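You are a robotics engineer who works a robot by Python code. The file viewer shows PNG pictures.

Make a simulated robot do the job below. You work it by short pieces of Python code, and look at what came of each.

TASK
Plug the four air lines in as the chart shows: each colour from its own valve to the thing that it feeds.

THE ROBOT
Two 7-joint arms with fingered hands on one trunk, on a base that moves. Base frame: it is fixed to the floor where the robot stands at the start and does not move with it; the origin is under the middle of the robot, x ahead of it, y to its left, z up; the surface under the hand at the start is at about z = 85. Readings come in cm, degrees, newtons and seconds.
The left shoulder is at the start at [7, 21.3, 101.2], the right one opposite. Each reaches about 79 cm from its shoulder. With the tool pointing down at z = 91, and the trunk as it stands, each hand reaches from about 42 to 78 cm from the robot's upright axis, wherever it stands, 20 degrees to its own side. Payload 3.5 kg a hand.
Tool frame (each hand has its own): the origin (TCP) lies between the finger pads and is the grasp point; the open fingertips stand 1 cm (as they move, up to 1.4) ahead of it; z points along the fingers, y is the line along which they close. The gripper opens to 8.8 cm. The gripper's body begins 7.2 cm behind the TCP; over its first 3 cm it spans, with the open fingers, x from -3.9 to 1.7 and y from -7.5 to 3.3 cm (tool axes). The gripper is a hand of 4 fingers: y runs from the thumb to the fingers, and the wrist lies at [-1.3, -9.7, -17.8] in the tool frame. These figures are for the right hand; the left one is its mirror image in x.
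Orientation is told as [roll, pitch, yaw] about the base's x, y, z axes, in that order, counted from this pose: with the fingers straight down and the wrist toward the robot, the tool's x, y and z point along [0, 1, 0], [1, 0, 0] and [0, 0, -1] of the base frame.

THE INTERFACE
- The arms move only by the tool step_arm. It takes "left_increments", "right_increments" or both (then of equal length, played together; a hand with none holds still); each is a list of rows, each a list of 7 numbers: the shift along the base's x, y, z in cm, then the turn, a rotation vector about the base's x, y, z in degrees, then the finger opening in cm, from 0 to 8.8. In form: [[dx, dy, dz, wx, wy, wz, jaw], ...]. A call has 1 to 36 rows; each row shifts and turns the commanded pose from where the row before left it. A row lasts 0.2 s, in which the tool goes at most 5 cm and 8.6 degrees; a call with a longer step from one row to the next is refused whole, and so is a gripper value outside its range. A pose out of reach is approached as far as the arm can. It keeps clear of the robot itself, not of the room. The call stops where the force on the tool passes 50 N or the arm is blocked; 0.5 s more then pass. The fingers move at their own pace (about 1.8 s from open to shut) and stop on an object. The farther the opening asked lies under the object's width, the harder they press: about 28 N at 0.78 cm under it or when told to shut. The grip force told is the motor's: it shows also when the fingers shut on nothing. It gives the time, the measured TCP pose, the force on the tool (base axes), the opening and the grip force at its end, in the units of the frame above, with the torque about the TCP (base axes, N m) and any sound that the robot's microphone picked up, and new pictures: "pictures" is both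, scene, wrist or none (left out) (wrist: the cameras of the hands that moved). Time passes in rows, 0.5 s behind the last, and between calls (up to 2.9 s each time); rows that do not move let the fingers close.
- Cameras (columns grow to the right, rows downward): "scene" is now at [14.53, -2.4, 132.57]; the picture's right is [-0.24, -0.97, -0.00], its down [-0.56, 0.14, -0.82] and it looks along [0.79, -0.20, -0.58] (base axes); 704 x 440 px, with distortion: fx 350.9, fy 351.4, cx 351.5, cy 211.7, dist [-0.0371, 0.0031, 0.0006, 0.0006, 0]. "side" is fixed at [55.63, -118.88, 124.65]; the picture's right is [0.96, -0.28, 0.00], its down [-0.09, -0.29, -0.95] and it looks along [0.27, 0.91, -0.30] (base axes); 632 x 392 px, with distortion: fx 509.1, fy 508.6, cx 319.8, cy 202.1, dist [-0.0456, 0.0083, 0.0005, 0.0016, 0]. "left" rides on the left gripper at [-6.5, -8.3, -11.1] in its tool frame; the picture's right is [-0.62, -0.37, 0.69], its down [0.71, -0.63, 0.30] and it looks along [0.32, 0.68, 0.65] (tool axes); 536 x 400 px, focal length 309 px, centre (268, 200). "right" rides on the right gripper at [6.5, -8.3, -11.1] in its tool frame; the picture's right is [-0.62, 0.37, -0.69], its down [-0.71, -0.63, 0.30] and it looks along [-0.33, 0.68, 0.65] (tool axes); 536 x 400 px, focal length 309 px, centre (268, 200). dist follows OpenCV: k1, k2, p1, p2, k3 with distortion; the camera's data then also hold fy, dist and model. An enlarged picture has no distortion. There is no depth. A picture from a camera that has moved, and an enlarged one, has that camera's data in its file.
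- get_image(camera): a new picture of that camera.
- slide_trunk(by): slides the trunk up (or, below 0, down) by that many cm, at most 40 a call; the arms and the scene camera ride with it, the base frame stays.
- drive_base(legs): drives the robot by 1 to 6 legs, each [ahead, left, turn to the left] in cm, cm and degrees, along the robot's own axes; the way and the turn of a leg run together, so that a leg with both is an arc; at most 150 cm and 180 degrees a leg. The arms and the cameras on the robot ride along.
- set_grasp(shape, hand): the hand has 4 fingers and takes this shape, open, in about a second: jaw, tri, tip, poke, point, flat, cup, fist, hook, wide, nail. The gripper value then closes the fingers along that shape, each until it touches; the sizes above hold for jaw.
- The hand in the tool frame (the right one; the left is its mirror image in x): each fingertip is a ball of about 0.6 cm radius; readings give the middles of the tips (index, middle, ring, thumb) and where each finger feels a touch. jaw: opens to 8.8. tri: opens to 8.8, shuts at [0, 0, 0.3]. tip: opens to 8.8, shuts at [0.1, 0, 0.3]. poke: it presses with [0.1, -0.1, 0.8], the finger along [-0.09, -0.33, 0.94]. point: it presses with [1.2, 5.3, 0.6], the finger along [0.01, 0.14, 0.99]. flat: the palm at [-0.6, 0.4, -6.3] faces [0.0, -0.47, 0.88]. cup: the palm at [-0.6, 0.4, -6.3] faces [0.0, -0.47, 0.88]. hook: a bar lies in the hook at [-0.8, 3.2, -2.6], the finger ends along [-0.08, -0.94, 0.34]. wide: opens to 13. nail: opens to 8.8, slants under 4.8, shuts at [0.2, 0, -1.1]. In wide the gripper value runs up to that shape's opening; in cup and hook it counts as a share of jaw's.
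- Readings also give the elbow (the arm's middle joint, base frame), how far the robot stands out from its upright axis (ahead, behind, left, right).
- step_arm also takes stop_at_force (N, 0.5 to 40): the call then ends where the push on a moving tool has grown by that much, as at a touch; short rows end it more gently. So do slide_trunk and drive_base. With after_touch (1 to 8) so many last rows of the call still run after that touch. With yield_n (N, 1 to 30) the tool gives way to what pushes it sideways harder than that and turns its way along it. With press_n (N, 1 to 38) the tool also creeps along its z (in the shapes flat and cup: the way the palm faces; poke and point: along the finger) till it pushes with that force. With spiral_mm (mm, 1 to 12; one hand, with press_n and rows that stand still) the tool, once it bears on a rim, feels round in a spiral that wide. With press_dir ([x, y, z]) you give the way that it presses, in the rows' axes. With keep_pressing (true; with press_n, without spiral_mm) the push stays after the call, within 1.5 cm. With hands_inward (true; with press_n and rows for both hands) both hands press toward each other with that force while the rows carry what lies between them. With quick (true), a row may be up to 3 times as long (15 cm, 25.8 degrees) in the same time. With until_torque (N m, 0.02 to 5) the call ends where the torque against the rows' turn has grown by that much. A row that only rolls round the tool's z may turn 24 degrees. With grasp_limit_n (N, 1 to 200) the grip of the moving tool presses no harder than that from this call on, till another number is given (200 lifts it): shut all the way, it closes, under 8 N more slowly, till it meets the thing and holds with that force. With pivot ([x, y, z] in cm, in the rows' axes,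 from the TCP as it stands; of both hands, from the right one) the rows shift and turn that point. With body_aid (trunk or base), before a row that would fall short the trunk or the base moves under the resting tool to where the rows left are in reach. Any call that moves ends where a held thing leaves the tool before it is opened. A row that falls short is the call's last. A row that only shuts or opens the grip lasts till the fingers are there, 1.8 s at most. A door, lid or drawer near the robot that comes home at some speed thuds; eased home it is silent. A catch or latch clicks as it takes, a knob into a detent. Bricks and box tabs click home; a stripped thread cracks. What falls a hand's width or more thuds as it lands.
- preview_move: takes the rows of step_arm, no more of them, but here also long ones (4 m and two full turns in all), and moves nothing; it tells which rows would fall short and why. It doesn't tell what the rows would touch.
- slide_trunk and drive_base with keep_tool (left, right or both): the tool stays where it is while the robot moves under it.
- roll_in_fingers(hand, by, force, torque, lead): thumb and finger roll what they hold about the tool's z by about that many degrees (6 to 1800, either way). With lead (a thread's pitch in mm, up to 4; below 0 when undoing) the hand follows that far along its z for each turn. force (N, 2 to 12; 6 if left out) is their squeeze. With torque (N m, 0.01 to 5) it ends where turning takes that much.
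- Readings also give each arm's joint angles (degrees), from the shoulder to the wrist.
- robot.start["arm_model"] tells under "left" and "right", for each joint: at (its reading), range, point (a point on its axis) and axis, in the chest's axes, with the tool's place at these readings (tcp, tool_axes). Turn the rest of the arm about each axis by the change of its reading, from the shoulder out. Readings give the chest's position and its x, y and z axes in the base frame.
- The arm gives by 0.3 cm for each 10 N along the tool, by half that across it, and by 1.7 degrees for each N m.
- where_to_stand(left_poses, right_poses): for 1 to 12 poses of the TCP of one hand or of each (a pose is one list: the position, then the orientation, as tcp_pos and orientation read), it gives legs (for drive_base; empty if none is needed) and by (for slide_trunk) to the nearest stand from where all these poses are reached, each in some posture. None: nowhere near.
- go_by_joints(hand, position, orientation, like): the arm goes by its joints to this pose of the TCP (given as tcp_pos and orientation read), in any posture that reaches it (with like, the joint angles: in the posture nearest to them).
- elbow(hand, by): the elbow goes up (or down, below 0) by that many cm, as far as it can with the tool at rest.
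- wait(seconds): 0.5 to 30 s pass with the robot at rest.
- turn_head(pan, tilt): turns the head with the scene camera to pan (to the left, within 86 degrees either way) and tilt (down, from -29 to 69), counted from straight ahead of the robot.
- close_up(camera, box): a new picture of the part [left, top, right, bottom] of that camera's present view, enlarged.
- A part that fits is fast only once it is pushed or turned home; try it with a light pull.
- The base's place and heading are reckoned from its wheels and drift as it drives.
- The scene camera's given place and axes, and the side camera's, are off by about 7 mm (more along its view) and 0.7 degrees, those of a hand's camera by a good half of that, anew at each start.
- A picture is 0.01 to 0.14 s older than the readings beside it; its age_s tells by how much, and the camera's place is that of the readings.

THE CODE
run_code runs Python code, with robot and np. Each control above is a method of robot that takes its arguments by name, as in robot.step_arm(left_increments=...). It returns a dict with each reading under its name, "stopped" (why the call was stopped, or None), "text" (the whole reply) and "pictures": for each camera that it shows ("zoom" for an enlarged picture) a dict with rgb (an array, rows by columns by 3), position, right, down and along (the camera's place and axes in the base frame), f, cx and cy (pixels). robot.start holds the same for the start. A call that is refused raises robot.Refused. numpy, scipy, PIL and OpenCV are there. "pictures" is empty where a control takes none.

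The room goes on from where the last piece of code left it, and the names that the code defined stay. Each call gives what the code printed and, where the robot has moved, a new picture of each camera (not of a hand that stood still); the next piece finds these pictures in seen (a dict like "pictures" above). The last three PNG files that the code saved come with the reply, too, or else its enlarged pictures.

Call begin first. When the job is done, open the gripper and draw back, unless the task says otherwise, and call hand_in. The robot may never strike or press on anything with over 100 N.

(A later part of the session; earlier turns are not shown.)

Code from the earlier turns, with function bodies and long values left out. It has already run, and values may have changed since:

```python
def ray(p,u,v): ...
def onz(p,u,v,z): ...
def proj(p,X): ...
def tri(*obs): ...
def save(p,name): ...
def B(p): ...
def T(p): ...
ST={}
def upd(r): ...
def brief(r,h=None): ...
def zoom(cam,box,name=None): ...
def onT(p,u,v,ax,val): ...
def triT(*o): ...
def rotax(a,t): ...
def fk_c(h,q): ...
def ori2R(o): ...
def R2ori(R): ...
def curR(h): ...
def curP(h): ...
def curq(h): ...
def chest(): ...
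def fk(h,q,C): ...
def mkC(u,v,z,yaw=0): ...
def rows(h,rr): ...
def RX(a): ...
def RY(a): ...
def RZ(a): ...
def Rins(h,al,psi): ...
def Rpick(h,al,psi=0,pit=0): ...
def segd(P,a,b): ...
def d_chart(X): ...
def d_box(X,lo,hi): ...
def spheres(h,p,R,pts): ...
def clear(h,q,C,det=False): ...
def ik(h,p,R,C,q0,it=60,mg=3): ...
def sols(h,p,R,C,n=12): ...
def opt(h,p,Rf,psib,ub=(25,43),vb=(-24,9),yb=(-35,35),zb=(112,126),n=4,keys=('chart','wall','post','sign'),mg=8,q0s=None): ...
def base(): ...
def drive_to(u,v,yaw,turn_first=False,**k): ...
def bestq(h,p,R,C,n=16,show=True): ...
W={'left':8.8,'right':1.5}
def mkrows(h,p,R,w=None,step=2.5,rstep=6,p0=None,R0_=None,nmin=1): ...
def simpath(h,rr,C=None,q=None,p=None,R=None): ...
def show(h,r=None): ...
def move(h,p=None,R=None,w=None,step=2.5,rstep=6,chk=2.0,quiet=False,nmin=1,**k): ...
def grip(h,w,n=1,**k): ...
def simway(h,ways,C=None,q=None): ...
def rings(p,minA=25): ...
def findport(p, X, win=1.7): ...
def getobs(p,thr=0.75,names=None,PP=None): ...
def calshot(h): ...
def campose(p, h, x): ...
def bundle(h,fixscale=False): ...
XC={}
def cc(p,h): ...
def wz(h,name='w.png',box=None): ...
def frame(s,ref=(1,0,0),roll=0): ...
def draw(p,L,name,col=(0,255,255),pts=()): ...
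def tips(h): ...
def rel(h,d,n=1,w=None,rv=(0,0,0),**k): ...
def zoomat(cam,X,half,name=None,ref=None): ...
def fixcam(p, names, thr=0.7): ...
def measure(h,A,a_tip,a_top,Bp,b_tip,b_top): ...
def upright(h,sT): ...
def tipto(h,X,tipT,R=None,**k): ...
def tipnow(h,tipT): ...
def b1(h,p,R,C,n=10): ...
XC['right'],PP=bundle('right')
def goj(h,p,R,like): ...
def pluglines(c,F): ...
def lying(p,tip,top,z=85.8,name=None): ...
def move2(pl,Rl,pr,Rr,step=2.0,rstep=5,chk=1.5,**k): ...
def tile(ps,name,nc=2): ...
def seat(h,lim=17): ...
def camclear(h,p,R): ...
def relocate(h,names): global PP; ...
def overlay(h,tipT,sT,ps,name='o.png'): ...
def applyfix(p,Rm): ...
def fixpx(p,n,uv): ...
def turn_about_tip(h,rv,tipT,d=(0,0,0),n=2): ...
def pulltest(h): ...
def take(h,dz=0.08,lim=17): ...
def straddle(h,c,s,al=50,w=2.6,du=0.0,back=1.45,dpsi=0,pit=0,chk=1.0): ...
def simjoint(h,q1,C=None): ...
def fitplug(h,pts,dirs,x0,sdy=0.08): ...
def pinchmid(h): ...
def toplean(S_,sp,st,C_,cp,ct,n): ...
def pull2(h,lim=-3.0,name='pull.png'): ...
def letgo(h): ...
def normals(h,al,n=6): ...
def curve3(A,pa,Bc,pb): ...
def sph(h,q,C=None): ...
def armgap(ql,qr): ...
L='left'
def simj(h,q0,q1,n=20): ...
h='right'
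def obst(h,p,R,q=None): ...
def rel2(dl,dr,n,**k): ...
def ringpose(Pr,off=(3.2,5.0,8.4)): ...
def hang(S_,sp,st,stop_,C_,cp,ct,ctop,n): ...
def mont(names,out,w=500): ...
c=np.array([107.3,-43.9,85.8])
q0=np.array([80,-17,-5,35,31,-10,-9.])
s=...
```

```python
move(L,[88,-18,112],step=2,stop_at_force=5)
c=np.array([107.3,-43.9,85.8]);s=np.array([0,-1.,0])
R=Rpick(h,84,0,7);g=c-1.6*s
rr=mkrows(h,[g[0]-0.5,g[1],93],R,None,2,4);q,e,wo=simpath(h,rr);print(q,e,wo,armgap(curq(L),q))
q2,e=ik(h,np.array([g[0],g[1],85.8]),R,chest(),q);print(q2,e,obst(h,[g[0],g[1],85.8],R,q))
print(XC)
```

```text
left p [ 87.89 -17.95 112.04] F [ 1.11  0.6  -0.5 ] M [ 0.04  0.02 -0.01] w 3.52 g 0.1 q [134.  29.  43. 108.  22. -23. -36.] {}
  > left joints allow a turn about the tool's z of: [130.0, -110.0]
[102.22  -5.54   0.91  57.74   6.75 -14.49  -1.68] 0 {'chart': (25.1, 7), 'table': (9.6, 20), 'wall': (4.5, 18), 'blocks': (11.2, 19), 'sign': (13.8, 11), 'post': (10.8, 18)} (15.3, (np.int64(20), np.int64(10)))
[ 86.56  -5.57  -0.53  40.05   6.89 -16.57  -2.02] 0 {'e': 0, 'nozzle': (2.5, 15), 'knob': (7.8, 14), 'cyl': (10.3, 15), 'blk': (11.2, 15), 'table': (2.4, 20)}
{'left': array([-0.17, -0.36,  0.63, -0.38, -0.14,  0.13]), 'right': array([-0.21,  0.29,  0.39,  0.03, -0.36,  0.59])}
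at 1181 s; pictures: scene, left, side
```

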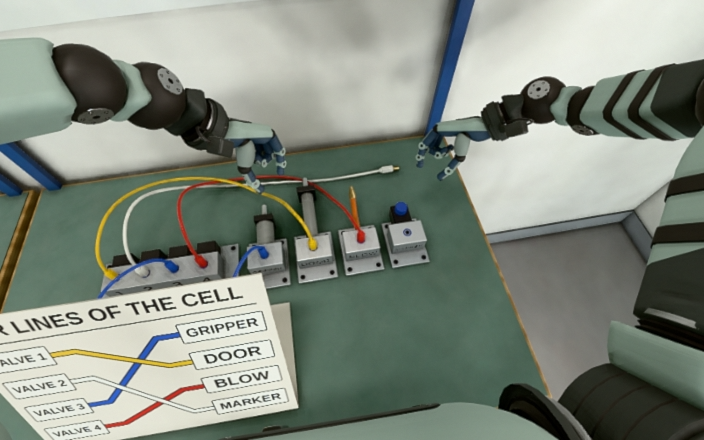

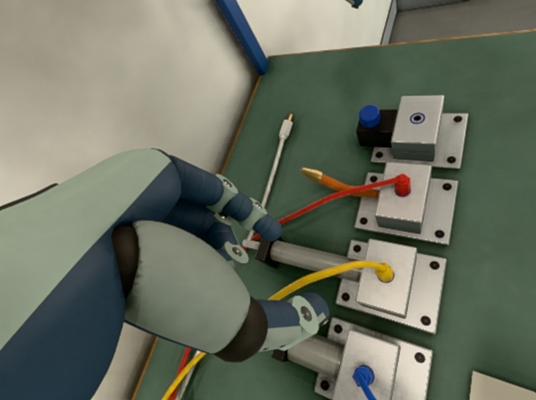

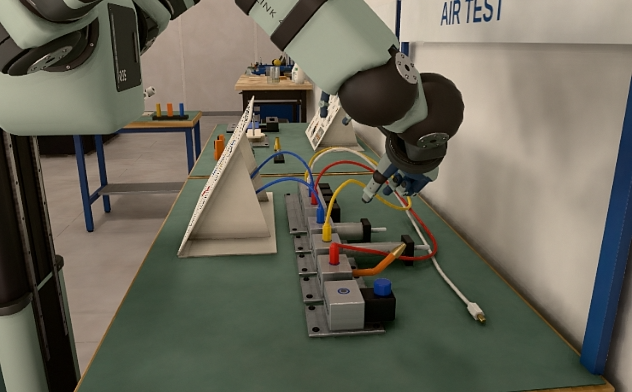

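```python
move(h,[g[0]-1.5,g[1],100],R,w=2.6,step=2,rstep=4,stop_at_force=6)
move(h,[g[0]-0.3,g[1],90],R,step=1.5,rstep=4,stop_at_force=5)
P_=wz(h,'w.png',[106,150,266,310])
```

```text
right p [105.95 -42.17  99.91] F [-0.05 -0.31 -0.1 ] M [0.02 0.02 0.  ] w 2.83 g 0.1 q [116.  -7.   0.  70.   5. -15.   0.] {'wall': 5.7, 'sign': 11.3, 'post': 11.5}
  > right joints allow a turn about the tool's z of: [70.0, -60.0]
right p [106.94 -42.23  90.07] F [-1.1  -0.09  0.5 ] M [ 0.02  0.   -0.02] w 2.83 g 0.0 q [ 97.  -6.  -1.  54.   5. -14.  -0.] {'table': 6.9, 'wall': 4.6, 'blocks': 10.1, 'post': 11.0}
  > right joints allow a turn about the tool's z of: [40.0, -40.0]
at 1194 s; pictures: scene, right, side, w.png
```

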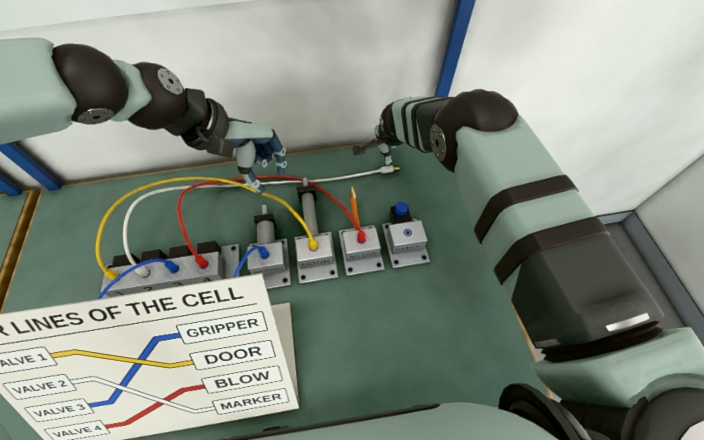

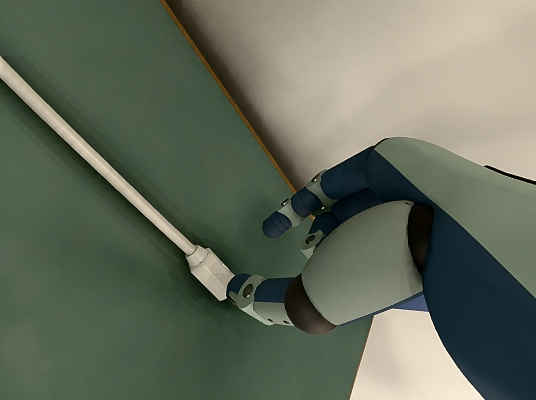

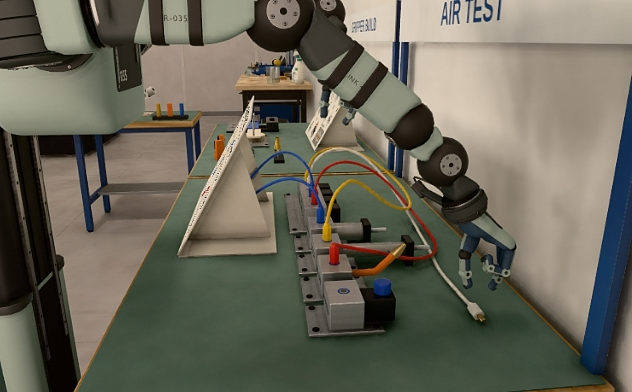

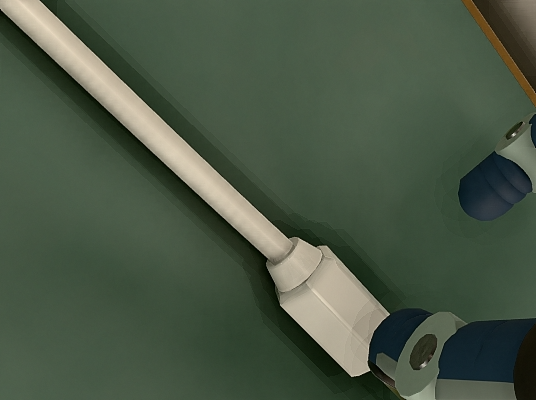

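```python
print(onT(P_,283,252,2,85.75), onT(P_,10,5,2,85.35), onT(P_,150,135,2,85.5))
C_=zoomat('side',[107.2,-42.5,87],4.0,'c.png');S_=zoomat('scene',[107.2,-42.5,87],4.0,'s.png')
b=onT(P_,283,252,2,85.75)
s=np.array([0.0,-1,0]);c=b+3.35*s
draw(P_,pluglines(c,frame(s,np.cross(s,[0,0,1]))),'w.png');print(c,tips(h))
```

```text
[106.19 -41.14  85.75] [105.88 -34.    85.35] [105.99 -37.41  85.5 ]
Traceback (most recent call last):
  File "code258", line 5, in <module>
    draw(P_,pluglines(c,frame(s,np.cross(s,[0,0,1]))),'w.png');print(c,tips(h))
            ~~~~~~~~~^^^^^^^^^^^^^^^^^^^^^^^^^^^^^^^^
  File "code43", line 3, in pluglines
    an=np.radians(np.arange(7)*60);hx=np.c_[HR*np.cos(an),HR*np.sin(an),0*an];a2=np.linspace(0,2*np.pi,25);ci=np.c_[np.cos(a2),np.sin(a2),0*a2]
                                            ~~^~~~~~~~~~~
ValueError: operands could not be broadcast together with shapes (7,3) (7,)
at 1194 s; pictures: c.png, s.png
```

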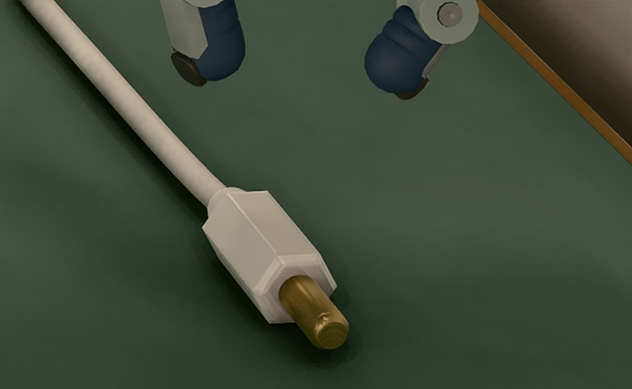

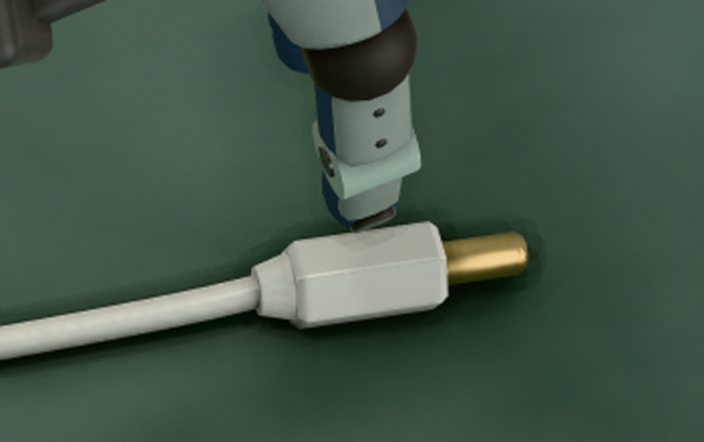

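```python
HR=0.85
s=np.array([0.04,-1,0]);s/=np.linalg.norm(s);c=b+3.35*s
draw(P_,pluglines(c,frame(s,np.cross(s,[0,0,1]))),'w.png');print(c,tips(h))
print('side',onT(C_,328,332,2,85.75),onT(C_,222,200,2,85.75),[proj(C_,B(t)) for t in tips(h)])
print('scene',onT(S_,527,253,2,85.75),onT(S_,256,291,2,85.75))
```

```text
[106.33 -44.48  85.75] [array([108.83, -42.28,  89.52]), array([104.91, -42.3 ,  90.09])]
side [106.26 -45.55  85.75] [106.25 -40.46  85.75] [array([403.05,  65.93]), array([212.7 ,  50.18])]
scene [106.87 -45.8   85.75] [106.84 -40.7   85.75]
at 1194 s; pictures: w.png
```

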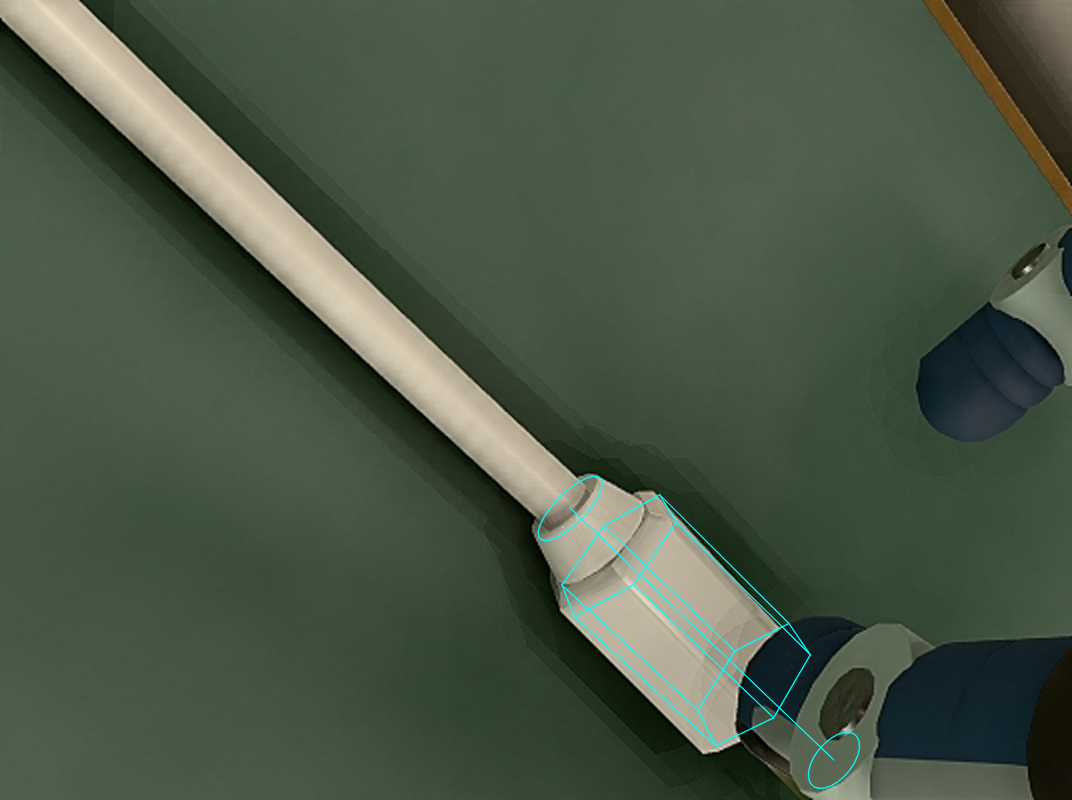

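```python
c=np.array([106.25,-44.4,85.75]);s=np.array([0.01,-1,0])
straddle(h,c,s,al=84,w=2.3,back=1.5,pit=7)
P_=wz(h,'w.png');C_=zoomat('side',[106.3,-43,86.5],3.0,'c.png');S_=zoomat('scene',[106.3,-43,86.5],3.0,'s.png')
```

```text
right p [106.28 -43.04  86.27] F [ 0.15 -0.89  0.6 ] M [ 0.02 -0.03 -0.01] w 2.32 g 0.0 q [ 92.  -5.  -2.  50.   5. -11.  -1.] {'table': 3.2, 'wall': 5.2, 'blocks': 7.5, 'post': 10.5}
  STOPPED stopped in row 8 (right hand): the force on the tool changed by as much as was asked; the commanded pose now lies on the row's line, as far along as the tool got
  > right_touch: [[0.28, 1.88, 1.0], -, -, -]
  > right joints allow a turn about the tool's z of: [40.0, -40.0]
  > stopped in row 8 (right hand): the force on the tool changed by as much as was asked; the commanded pose now lies on the row's line, as far along as the tool got
goal [106.23 -42.9   85.75] tips [array([108.  , -43.07,  85.84]), array([104.48, -43.05,  86.25])]
at 1199 s; pictures: scene, right, side, w.png, c.png, s.png
```

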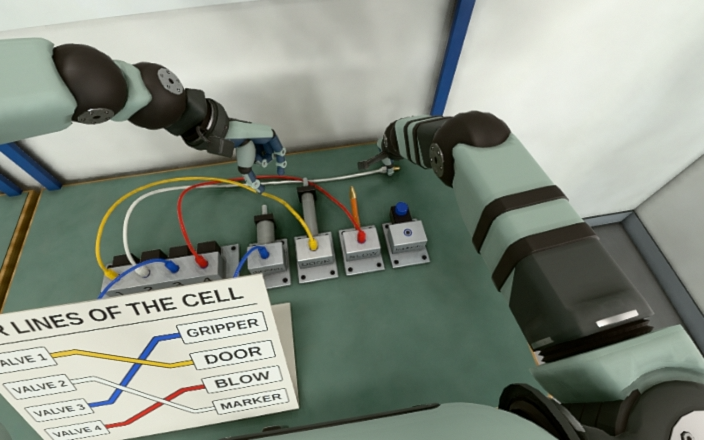

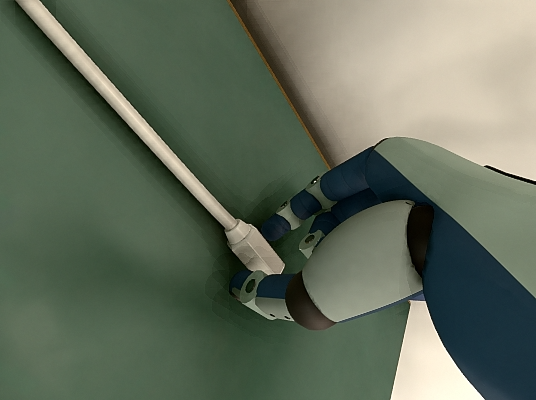

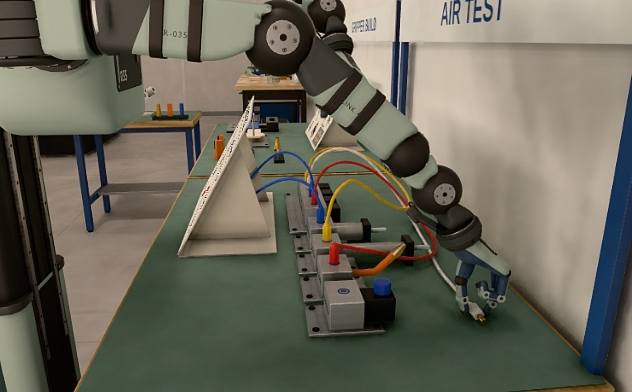

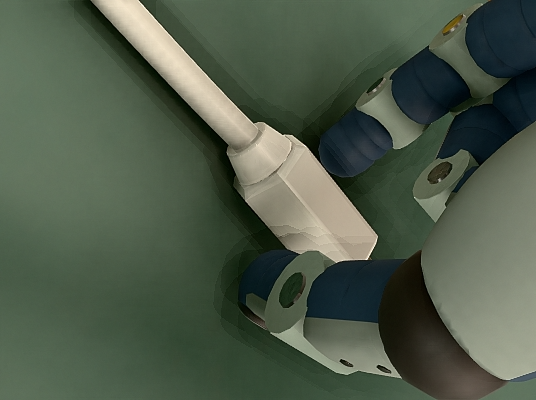

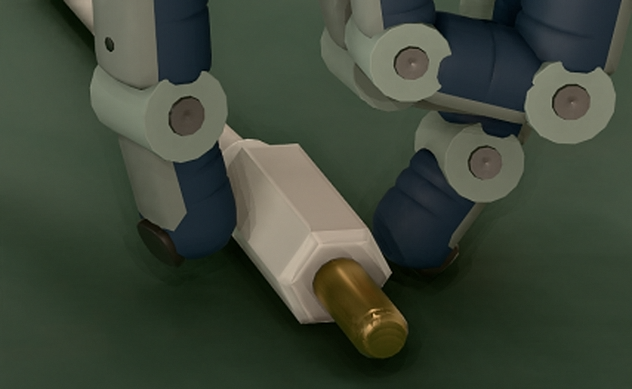

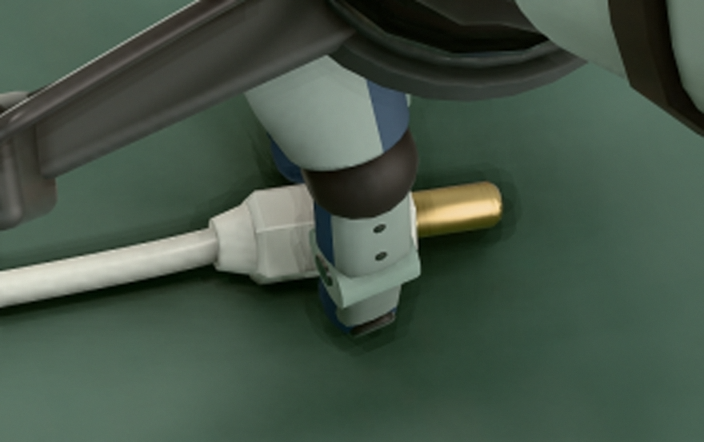

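```python
rel(h,[0,0.15,0],n=1)
r=grip(h,0.0,4,grasp_limit_n=10);show(h,r);normals(h,84,4)
P_=wz(h,'w.png');C_=zoomat('side',[106.3,-43,86.5],3.0,'c.png');print(tips(h))
```

```text
right p [106.17 -43.    86.37] F [-0.94  0.14  0.5 ] M [ 0.03  0.01 -0.01] w 2.32 g 0.0 q [ 92.  -6.  -2.  50.   5. -11.  -1.] {'table': 3.2, 'wall': 5.3, 'blocks': 7.4, 'post': 10.6}
  > right_touch: [[0.36, 1.89, 1.02], -, -, -]
  > right joints allow a turn about the tool's z of: [40.0, -40.0]
right p [106.33 -42.88  86.26] F [-0.23 -0.45  0.8 ] M [ 0.01 -0.01 -0.01] w 1.14 g 5.9 q [ 92.  -6.  -2.  50.   5. -11.  -1.] {'table': 3.2, 'wall': 5.2, 'blocks': 7.5, 'post': 10.7}
  > left_mean force: [-0.01, 0.01, 0.14]
  > right_mean force: [0.16, -0.14, 0.37]
  > right_touch: [[0.1, 0.84, 0.48], -, -, [0.03, -0.8, 0.4]]
  > right joints allow a turn about the tool's z of: [40.0, -40.0]
[[ 0.09  0.78  0.48]
 [ 0.   -0.76  0.36]
 [ 0.07  1.11  0.25]
 [-0.05 -1.22  0.2 ]] g 5.3 w 1.14
outward comps 0.22585799572321455 0.16958385705731688 sep 1.5350000000000001
[array([107.39, -42.81,  85.9 ]), array([105.09, -42.96,  86.22])]
at 1203 s; pictures: scene, right, side, w.png, c.png
```

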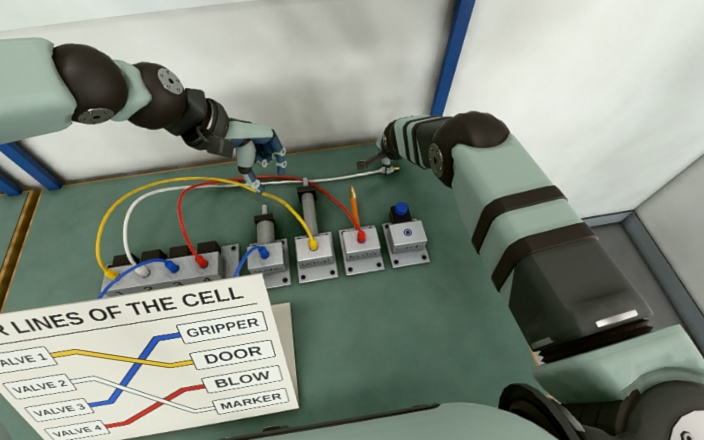

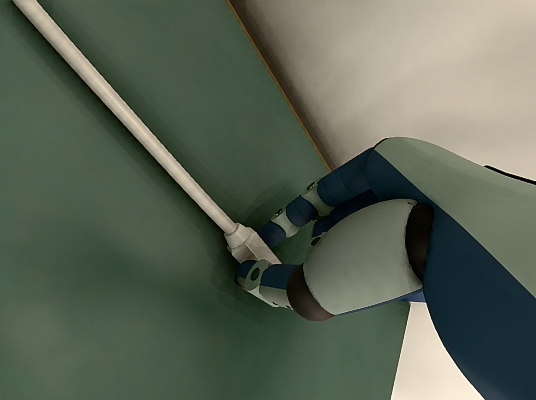

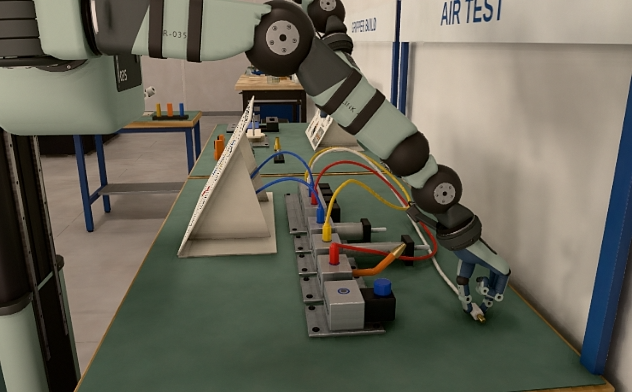

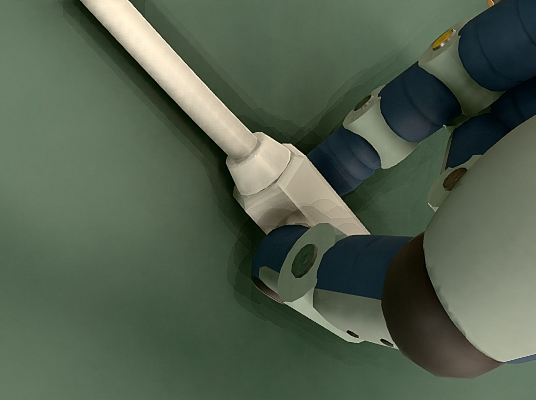

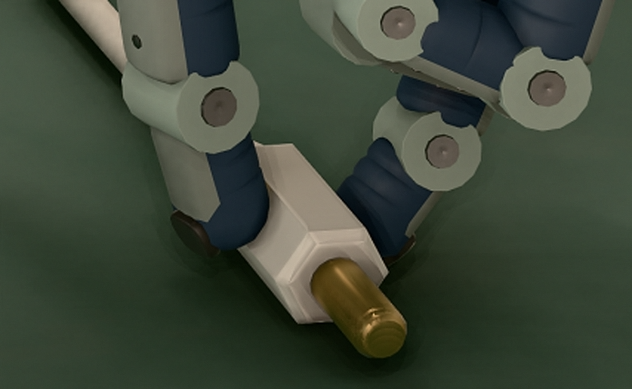

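```python
r=grip(h,2.6,3)
R=Rpick(h,90,0,0)
move(h,[106.25,-42.9,90],step=1,stop_at_force=5)
move(h,[106.25,-42.9,91],R,step=1,rstep=3,stop_at_force=5)
print(clear(h,curq(h),chest(),True))
r=robot.set_grasp(shape='nail',hand=h);upd(r);W[h]=8.8;show(h,r);print(ST[h+'_fingertips'])
r=grip(h,2.8,3);show(h,r);print(ST[h+'_fingertips'])
P_=wz(h,'w.png',[106,150,346,330]);C_=zoomat('side',[106.3,-43,89],5.0,'c.png');print(tips(h))
```

```text
right p [106.   -42.9   90.06] F [-0.11 -1.14  0.1 ] M [-0.03 -0.02  0.  ] w 2.67 g 0.1 q [ 99.  -6.  -1.  58.   5. -11.  -1.] {'table': 6.9, 'wall': 5.4, 'blocks': 9.3, 'post': 10.8}
  > right joints allow a turn about the tool's z of: [50.0, -40.0]
right p [106.34 -43.01  90.83] F [ 0.57  0.2  -0.3 ] M [-0.01 -0.   -0.01] w 2.67 g 0.1 q [102.  -2.   1.  67.   0.   1.  -0.] {'table': 8.1, 'wall': 6.0, 'blocks': 9.1, 'post': 10.4}
  > right joints allow a turn about the tool's z of: [60.0, -50.0]
{'chart': (26.5, 7), 'table': (8.1, 20), 'wall': (6.0, 20), 'blocks': (9.1, 19), 'sign': (17.1, 10), 'post': (10.4, 18)}
right p [106.27 -42.87  90.72] F [ 0.84 -0.16  0.  ] M [0.01 0.02 0.01] w 7.82 g 0.1 q [102.  -2.   1.  66.   0.   1.  -0.] {'table': 8.1, 'wall': 6.0, 'blocks': 9.2, 'post': 10.4}
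[[0.07, 4.82, 0.27], [-0.67, -0.26, -3.96], [-2.13, -0.62, -4.57], [0.02, -4.86, 0.21]]
right p [106.27 -42.88  90.72] F [-0.    0.61 -0.1 ] M [-0.03  0.01  0.  ] w 2.81 g 0.1 q [102.  -2.   1.  66.   0.   1.  -0.] {'table': 8.1, 'wall': 6.0, 'blocks': 9.1, 'post': 10.4}
  > left_mean force: [-0.05, -0.09, 0.12]
  > right_mean force: [0.01, -0.05, -0.09]
  > right joints allow a turn about the tool's z of: [60.0, -50.0]
[[0.09, 1.99, -1.14], [-0.78, -0.25, -3.87], [-2.14, -0.51, -4.64], [0.07, -2.0, -1.19]]
[array([108.27, -42.78,  91.86]), array([104.28, -42.81,  91.91])]
at 1212 s; pictures: scene, right, side, w.png, c.png
```

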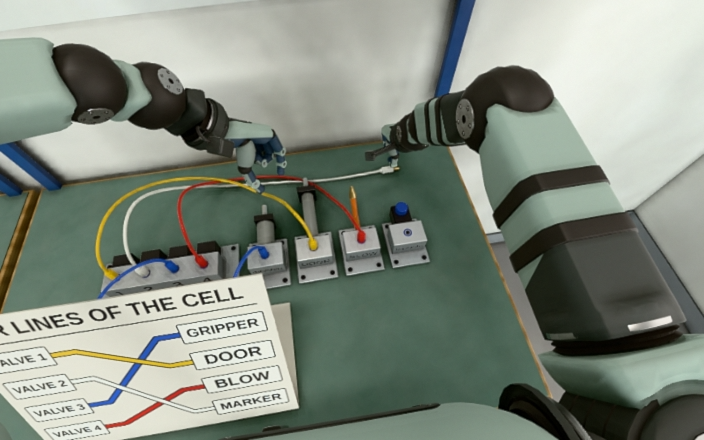

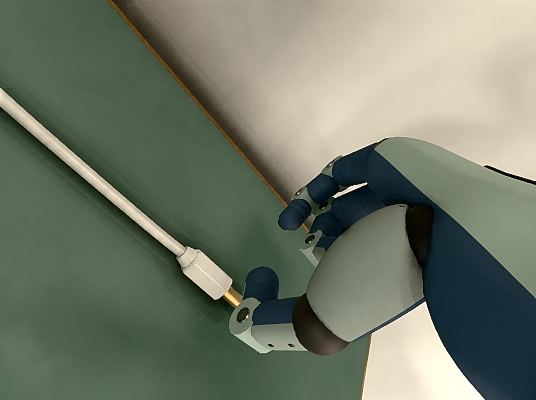

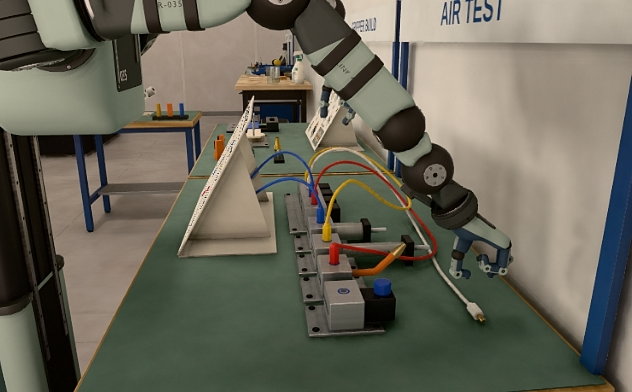

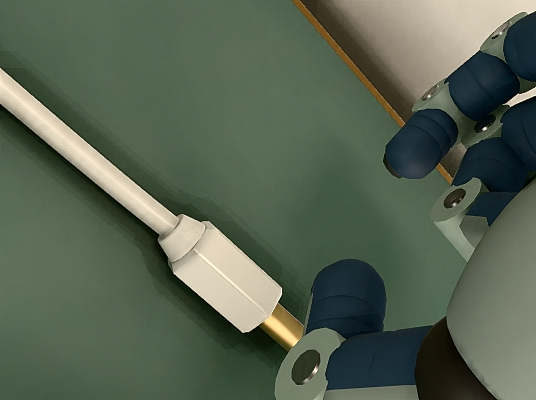

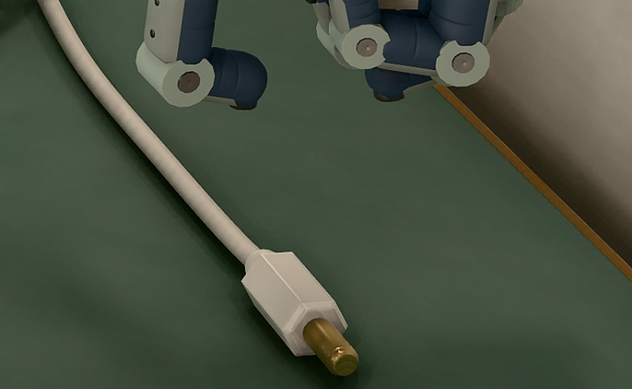

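```python
print(obst(h,[106.25,-43.0,84.6],R))
move(h,[106.25,-43.0,86.5],R,step=1.0,stop_at_force=4,chk=1)
move(h,[106.25,-43.0,84.2],R,step=0.15,stop_at_force=3,chk=1)
P_=wz(h,'w.png');C_=zoomat('side',[106.3,-43,86.5],3.0,'c.png');print(tips(h))
```

```text
{'e': 0, 'nozzle': (2.2, 15), 'knob': (5.0, 14), 'cyl': (11.6, 15), 'blk': (8.3, 15), 'table': (1.6, 20)}
right p [106.35 -43.04  86.57] F [-0.28 -0.15 -1.1 ] M [-0.    0.02  0.  ] w 2.86 g 0.1 q [94. -2.  1. 59.  1.  1.  0.] {'table': 3.8, 'wall': 5.9, 'blocks': 6.8, 'post': 10.3}
  > right joints allow a turn about the tool's z of: [50.0, -40.0]
right p [106.22 -43.11  84.48] F [-0.2   0.57  0.9 ] M [ 0.   -0.02 -0.01] w 2.85 g 0.0 q [90. -2.  0. 55.  0.  2. -0.] {'table': 1.9, 'wall': 5.9, 'blocks': 5.2, 'post': 10.2}
  STOPPED stopped in row 16 (right hand): the force on the tool changed by as much as was asked; the commanded pose now lies on the row's line, as far along as the tool got
  > right_touch: [[0.49, 1.68, -0.39], [-0.75, 0.33, -1.87], -, -]
  > right joints allow a turn about the tool's z of: [50.0, -40.0]
  > stopped in row 16 (right hand): the force on the tool changed by as much as was asked; the commanded pose now lies on the row's line, as far along as the tool got
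[array([108.24, -42.89,  85.56]), array([104.22, -43.04,  85.66])]
at 1218 s; pictures: scene, right, side, w.png, c.png
```

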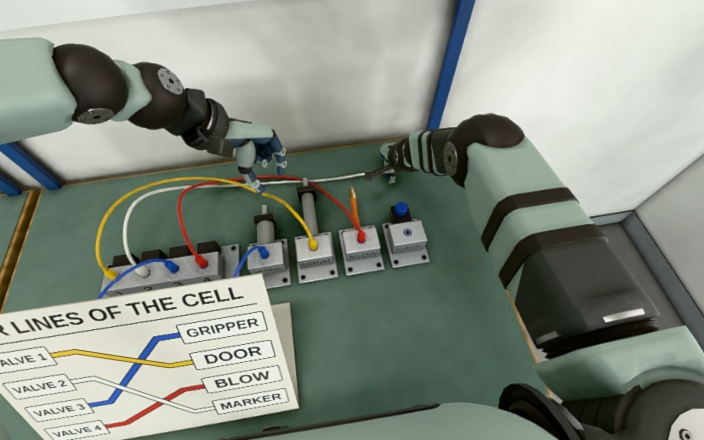

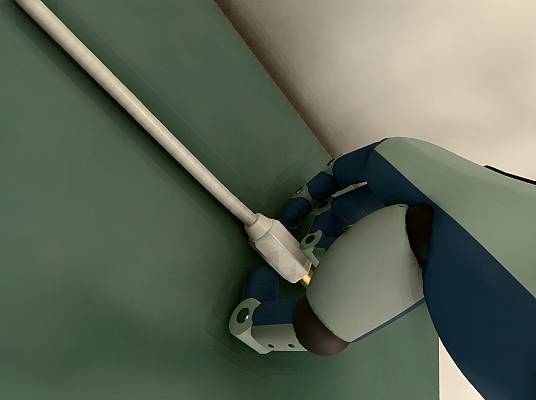

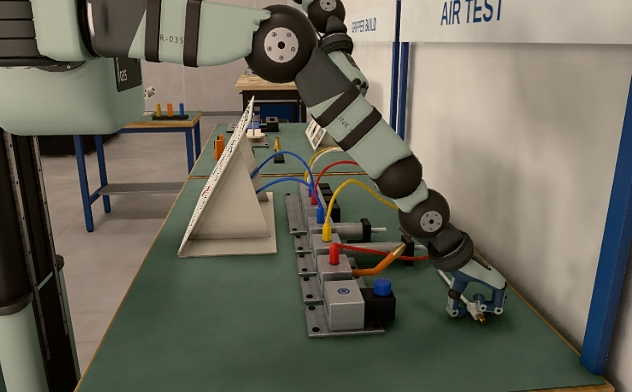

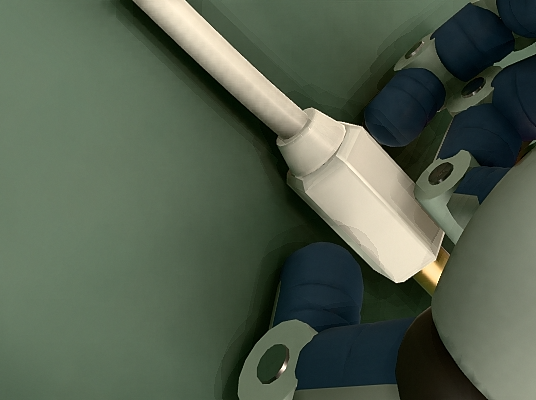

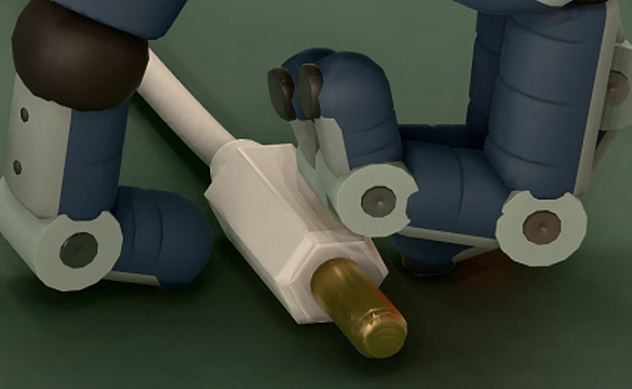

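```python
r=robot.step_arm(**rows(h,[[0,0,0.08,0,0,0,W[h]]]));upd(r)
r=grip(h,0.0,4,grasp_limit_n=5);show(h,r);print(ST[h+'_fingertips']);normals(h,90,4)
P_=wz(h,'w.png');C_=zoomat('side',[106.3,-43,86.5],3.0,'c.png');print(tips(h))
```

```text
right p [106.2  -43.07  84.69] F [ 0.08  0.72 -0.8 ] M [0.04 0.01 0.01] w 1.17 g 5.0 q [90. -2.  0. 55.  0.  2. -0.] {'table': 1.9, 'wall': 6.0, 'blocks': 5.2, 'post': 10.3}
  > left_mean force: [0.02, 0.09, -0.01]
  > right_mean force: [-0.17, -0.02, 0.21]
  > right_touch: [[0.28, 0.61, -1.17], -, -, [0.26, -0.94, -0.91]]
  > right joints allow a turn about the tool's z of: [50.0, -40.0]
[[0.22, 1.02, -1.07], [-0.74, -0.31, -4.65], [-2.13, -0.54, -5.29], [0.28, -1.41, -1.25]]
[[ 0.28  0.7  -1.2 ]
 [ 0.2  -0.99 -0.99]
 [ 0.22  1.02 -1.07]
 [ 0.28 -1.41 -1.25]] g 4.8 w 1.16
outward comps -0.12749999999999995 0.26249999999999996 sep 1.6925
[array([107.22, -42.86,  85.76]), array([104.79, -42.79,  85.94])]
at 1221 s; pictures: scene, right, side, w.png, c.png
```

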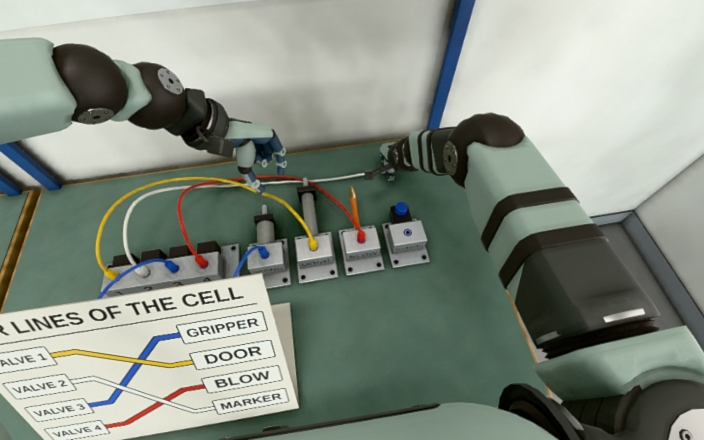

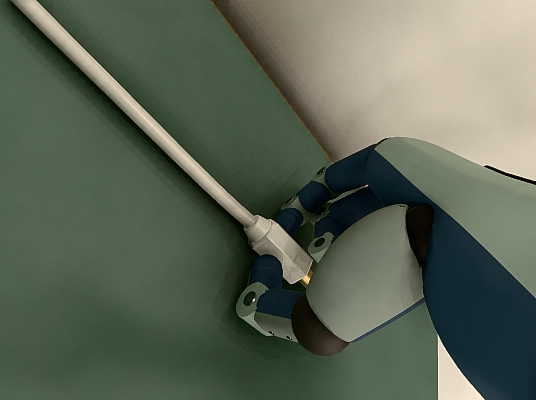

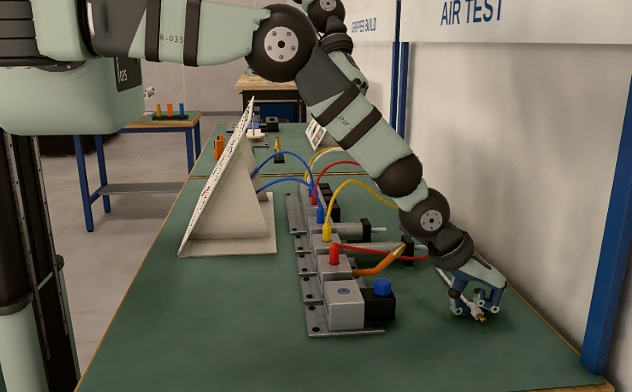

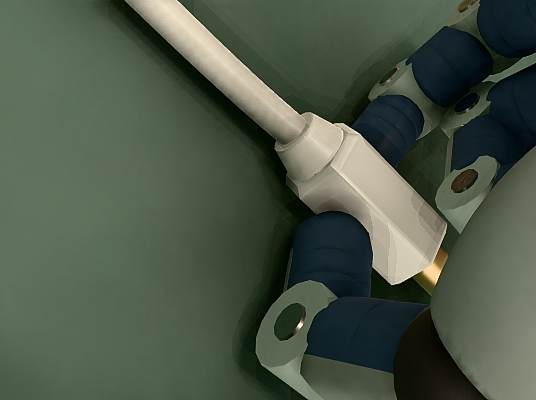

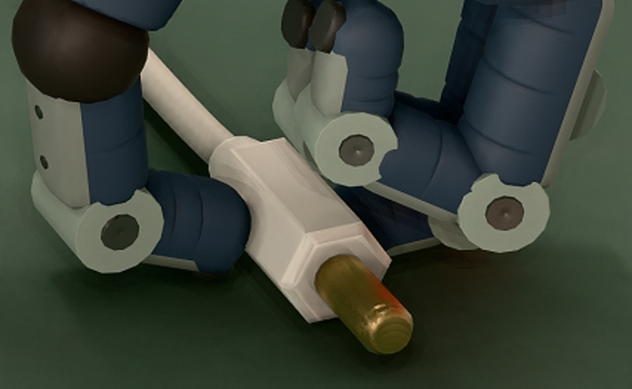

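```python
r=robot.step_arm(**rows(h,[[0,0,0.1,0,0,0,W[h]]]*2));upd(r)
r=grip(h,0.0,4,grasp_limit_n=11);show(h,r);print(ST[h+'_fingertips']);normals(h,90,4)
P_=wz(h,'w.png');C_=zoomat('side',[106.3,-43,86.5],3.0,'c.png');print(tips(h))
```

```text
right p [106.22 -43.05  84.9 ] F [-0.08 -0.12 -0.1 ] M [0.02 0.01 0.02] w 1.07 g 11.1 q [91. -2.  0. 56.  0.  2. -0.] {'table': 2.1, 'wall': 6.0, 'blocks': 5.4, 'post': 10.3}
  > left_mean force: [-0.18, -0.43, -0.12]
  > right_mean force: [-0.02, -0.23, -0.08]
  > right_touch: [[0.28, 0.58, -1.16], -, -, [0.24, -0.99, -1.16]]
  > right joints allow a turn about the tool's z of: [50.0, -40.0]
[[0.31, 0.96, -1.11], [-0.72, -0.17, -4.85], [-2.09, -0.43, -5.45], [0.29, -1.36, -1.2]]
[[ 0.3   0.59 -1.21]
 [ 0.32 -1.03 -1.05]
 [ 0.31  0.96 -1.11]
 [ 0.29 -1.36 -1.2 ]] g 11.4 w 1.07
outward comps -0.09499999999999997 0.1499999999999999 sep 1.6225
[array([107.19, -42.74,  86.01]), array([104.87, -42.76,  86.1 ])]
at 1224 s; pictures: scene, side, w.png, c.png
```

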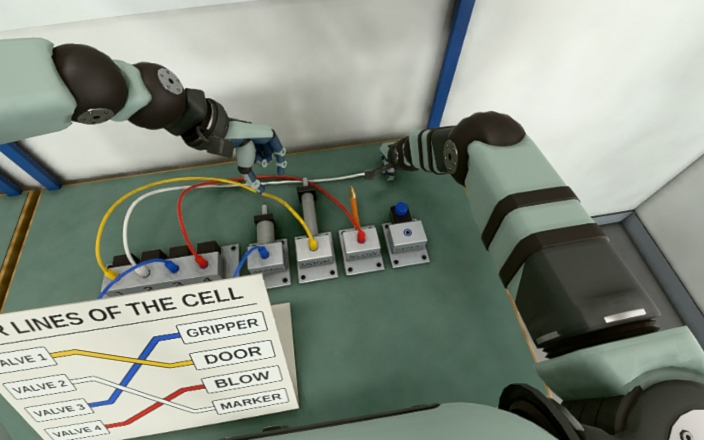

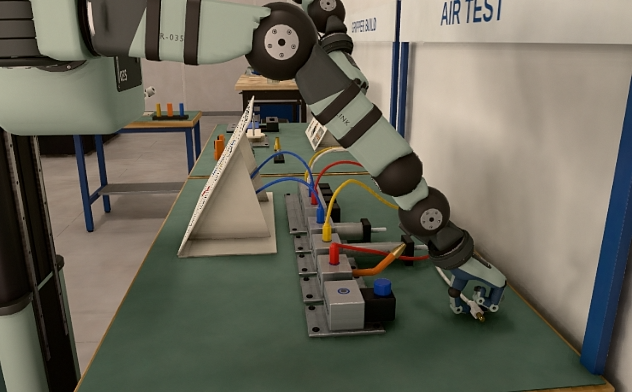

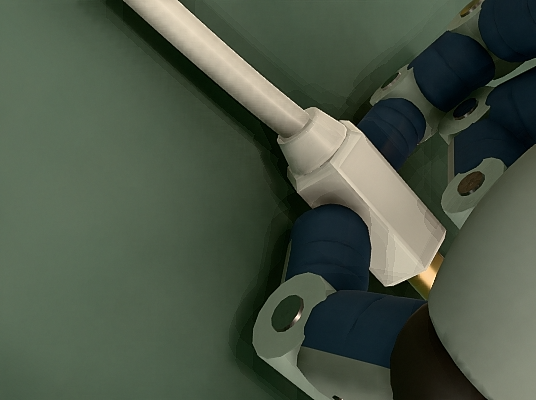

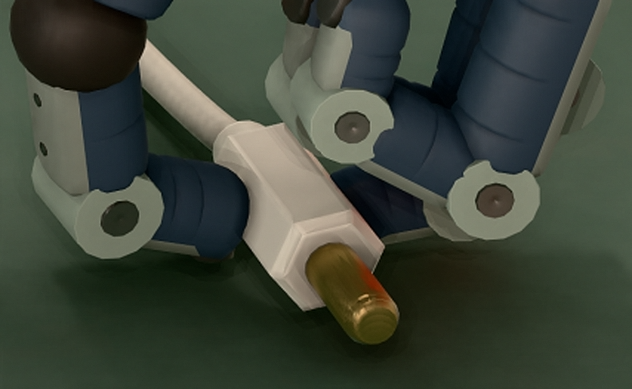

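```python
r=robot.step_arm(**rows(h,[[0,0,0.25,0,0,0,W[h]]]*2));upd(r)
r=grip(h,0.0,3,grasp_limit_n=15)
pmN=np.array([0.3,-0.2,-1.15])
for a in(6,-12,12,-12,6):
    t=curR(h)@pmN;Rm=RX(a);d=t-Rm@t
    r=robot.step_arm(**rows(h,[[*(B(d)/3),*(B([a,0,0])/3),W[h]]]*3));upd(r)
    if r['stopped']: print(r['stopped']);break
show(h,r);normals(h,90,4)
P_=wz(h,'w.png');C_=zoomat('side',[106.3,-43,86.5],3.0,'c.png');print(tips(h))
```

```text
right p [106.14 -42.97  85.34] F [ 0.24  0.35 -0.2 ] M [-0.01  0.02 -0.01] w 0.99 g 14.9 q [92. -2.  1. 58.  0.  3. -0.] {'table': 2.4, 'wall': 6.0, 'blocks': 5.5, 'post': 10.4}
  > right_touch: [[0.2, 0.66, -1.19], -, -, [0.27, -0.83, -1.12]]
  > right joints allow a turn about the tool's z of: [50.0, -40.0]
[[ 0.3   0.7  -1.23]
 [ 0.29 -0.9  -1.09]
 [ 0.25  0.94 -1.07]
 [ 0.27 -1.3  -1.19]] g 15.3 w 0.99
outward comps -0.1649999999999998 0.09999999999999987 sep 1.595
[array([107.07, -42.7 ,  86.44]), array([104.83, -42.68,  86.54])]
at 1232 s; pictures: scene, right, side, w.png, c.png
```

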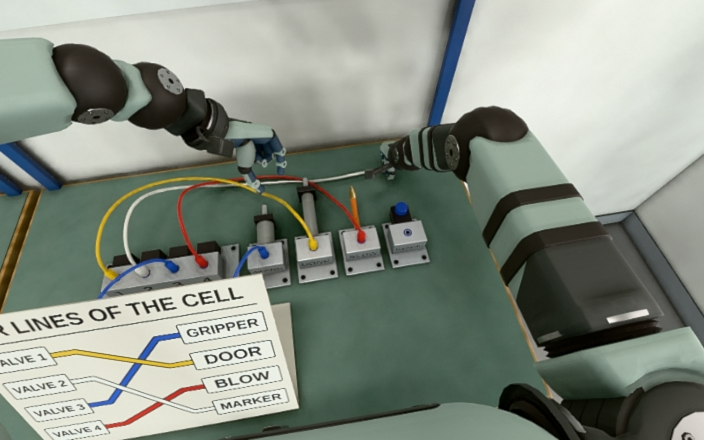

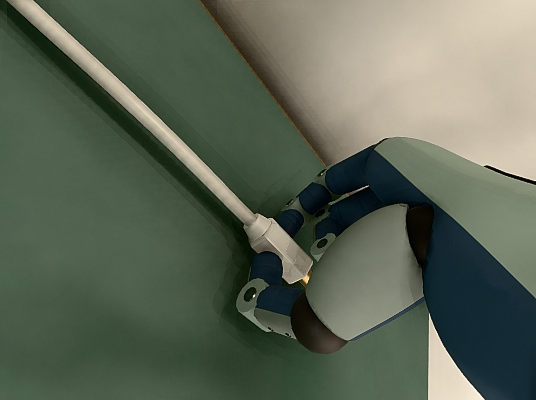

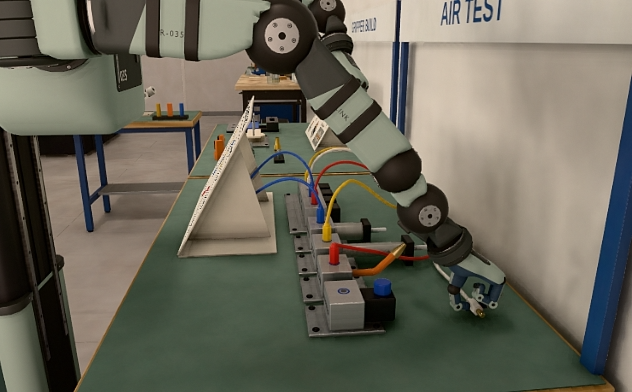

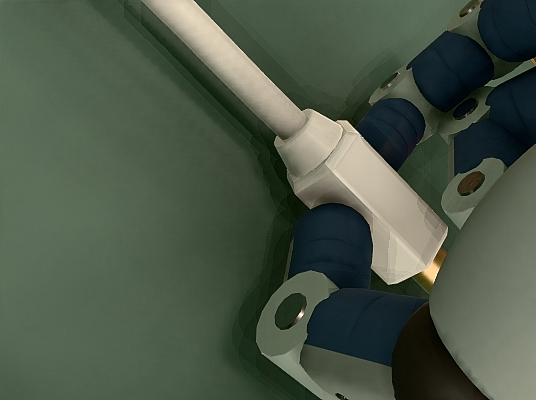

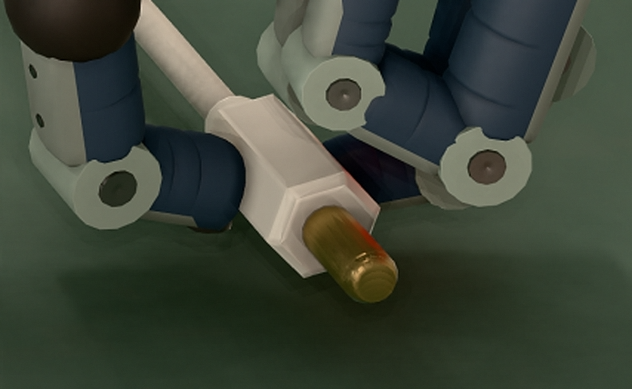

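```python
move(h,[106.5,-42.5,89],step=0.6,stop_at_force=4)
move(h,[107.2,-41.5,96],step=0.8,stop_at_force=4)
normals(h,90,2)
P_=wz(h,'w.png');C_=zoomat('side',[103,-30,91],12.0,'c.png');S_=zoomat('scene',[103,-26,90],15.0,'s.png')
```

```text
right p [106.63 -42.55  88.83] F [ 0.62  0.51 -0.8 ] M [-0.03 -0.01  0.02] w 0.92 g 14.8 q [98. -2.  1. 63.  1.  2.  0.] {'table': 6.0, 'wall': 5.5, 'blocks': 8.5, 'post': 10.5}
  > right_touch: [[0.3, 0.62, -1.08], -, -, [0.37, -0.86, -1.13]]
  > right joints allow a turn about the tool's z of: [60.0, -40.0]
right p [107.25 -41.55  96.29] F [0.34 0.36 0.  ] M [-0.03 -0.02  0.02] w 0.92 g 15.0 q [110.  -3.   2.  70.   2.  -2.   1.] {'wall': 5.0, 'post': 11.1}
  > right_touch: [[0.3, 0.54, -1.03], -, -, [0.27, -0.9, -1.07]]
  > right joints allow a turn about the tool's z of: [70.0, -60.0]
[[ 0.3   0.66 -1.06]
 [ 0.3  -0.91 -1.11]
 [ 0.32  0.9  -0.96]
 [ 0.27 -1.3  -1.19]] g 14.8 w 0.92
outward comps -0.10499999999999998 0.07499999999999996 sep 1.57
at 1238 s; pictures: scene, right, side, w.png, c.png, s.png
```

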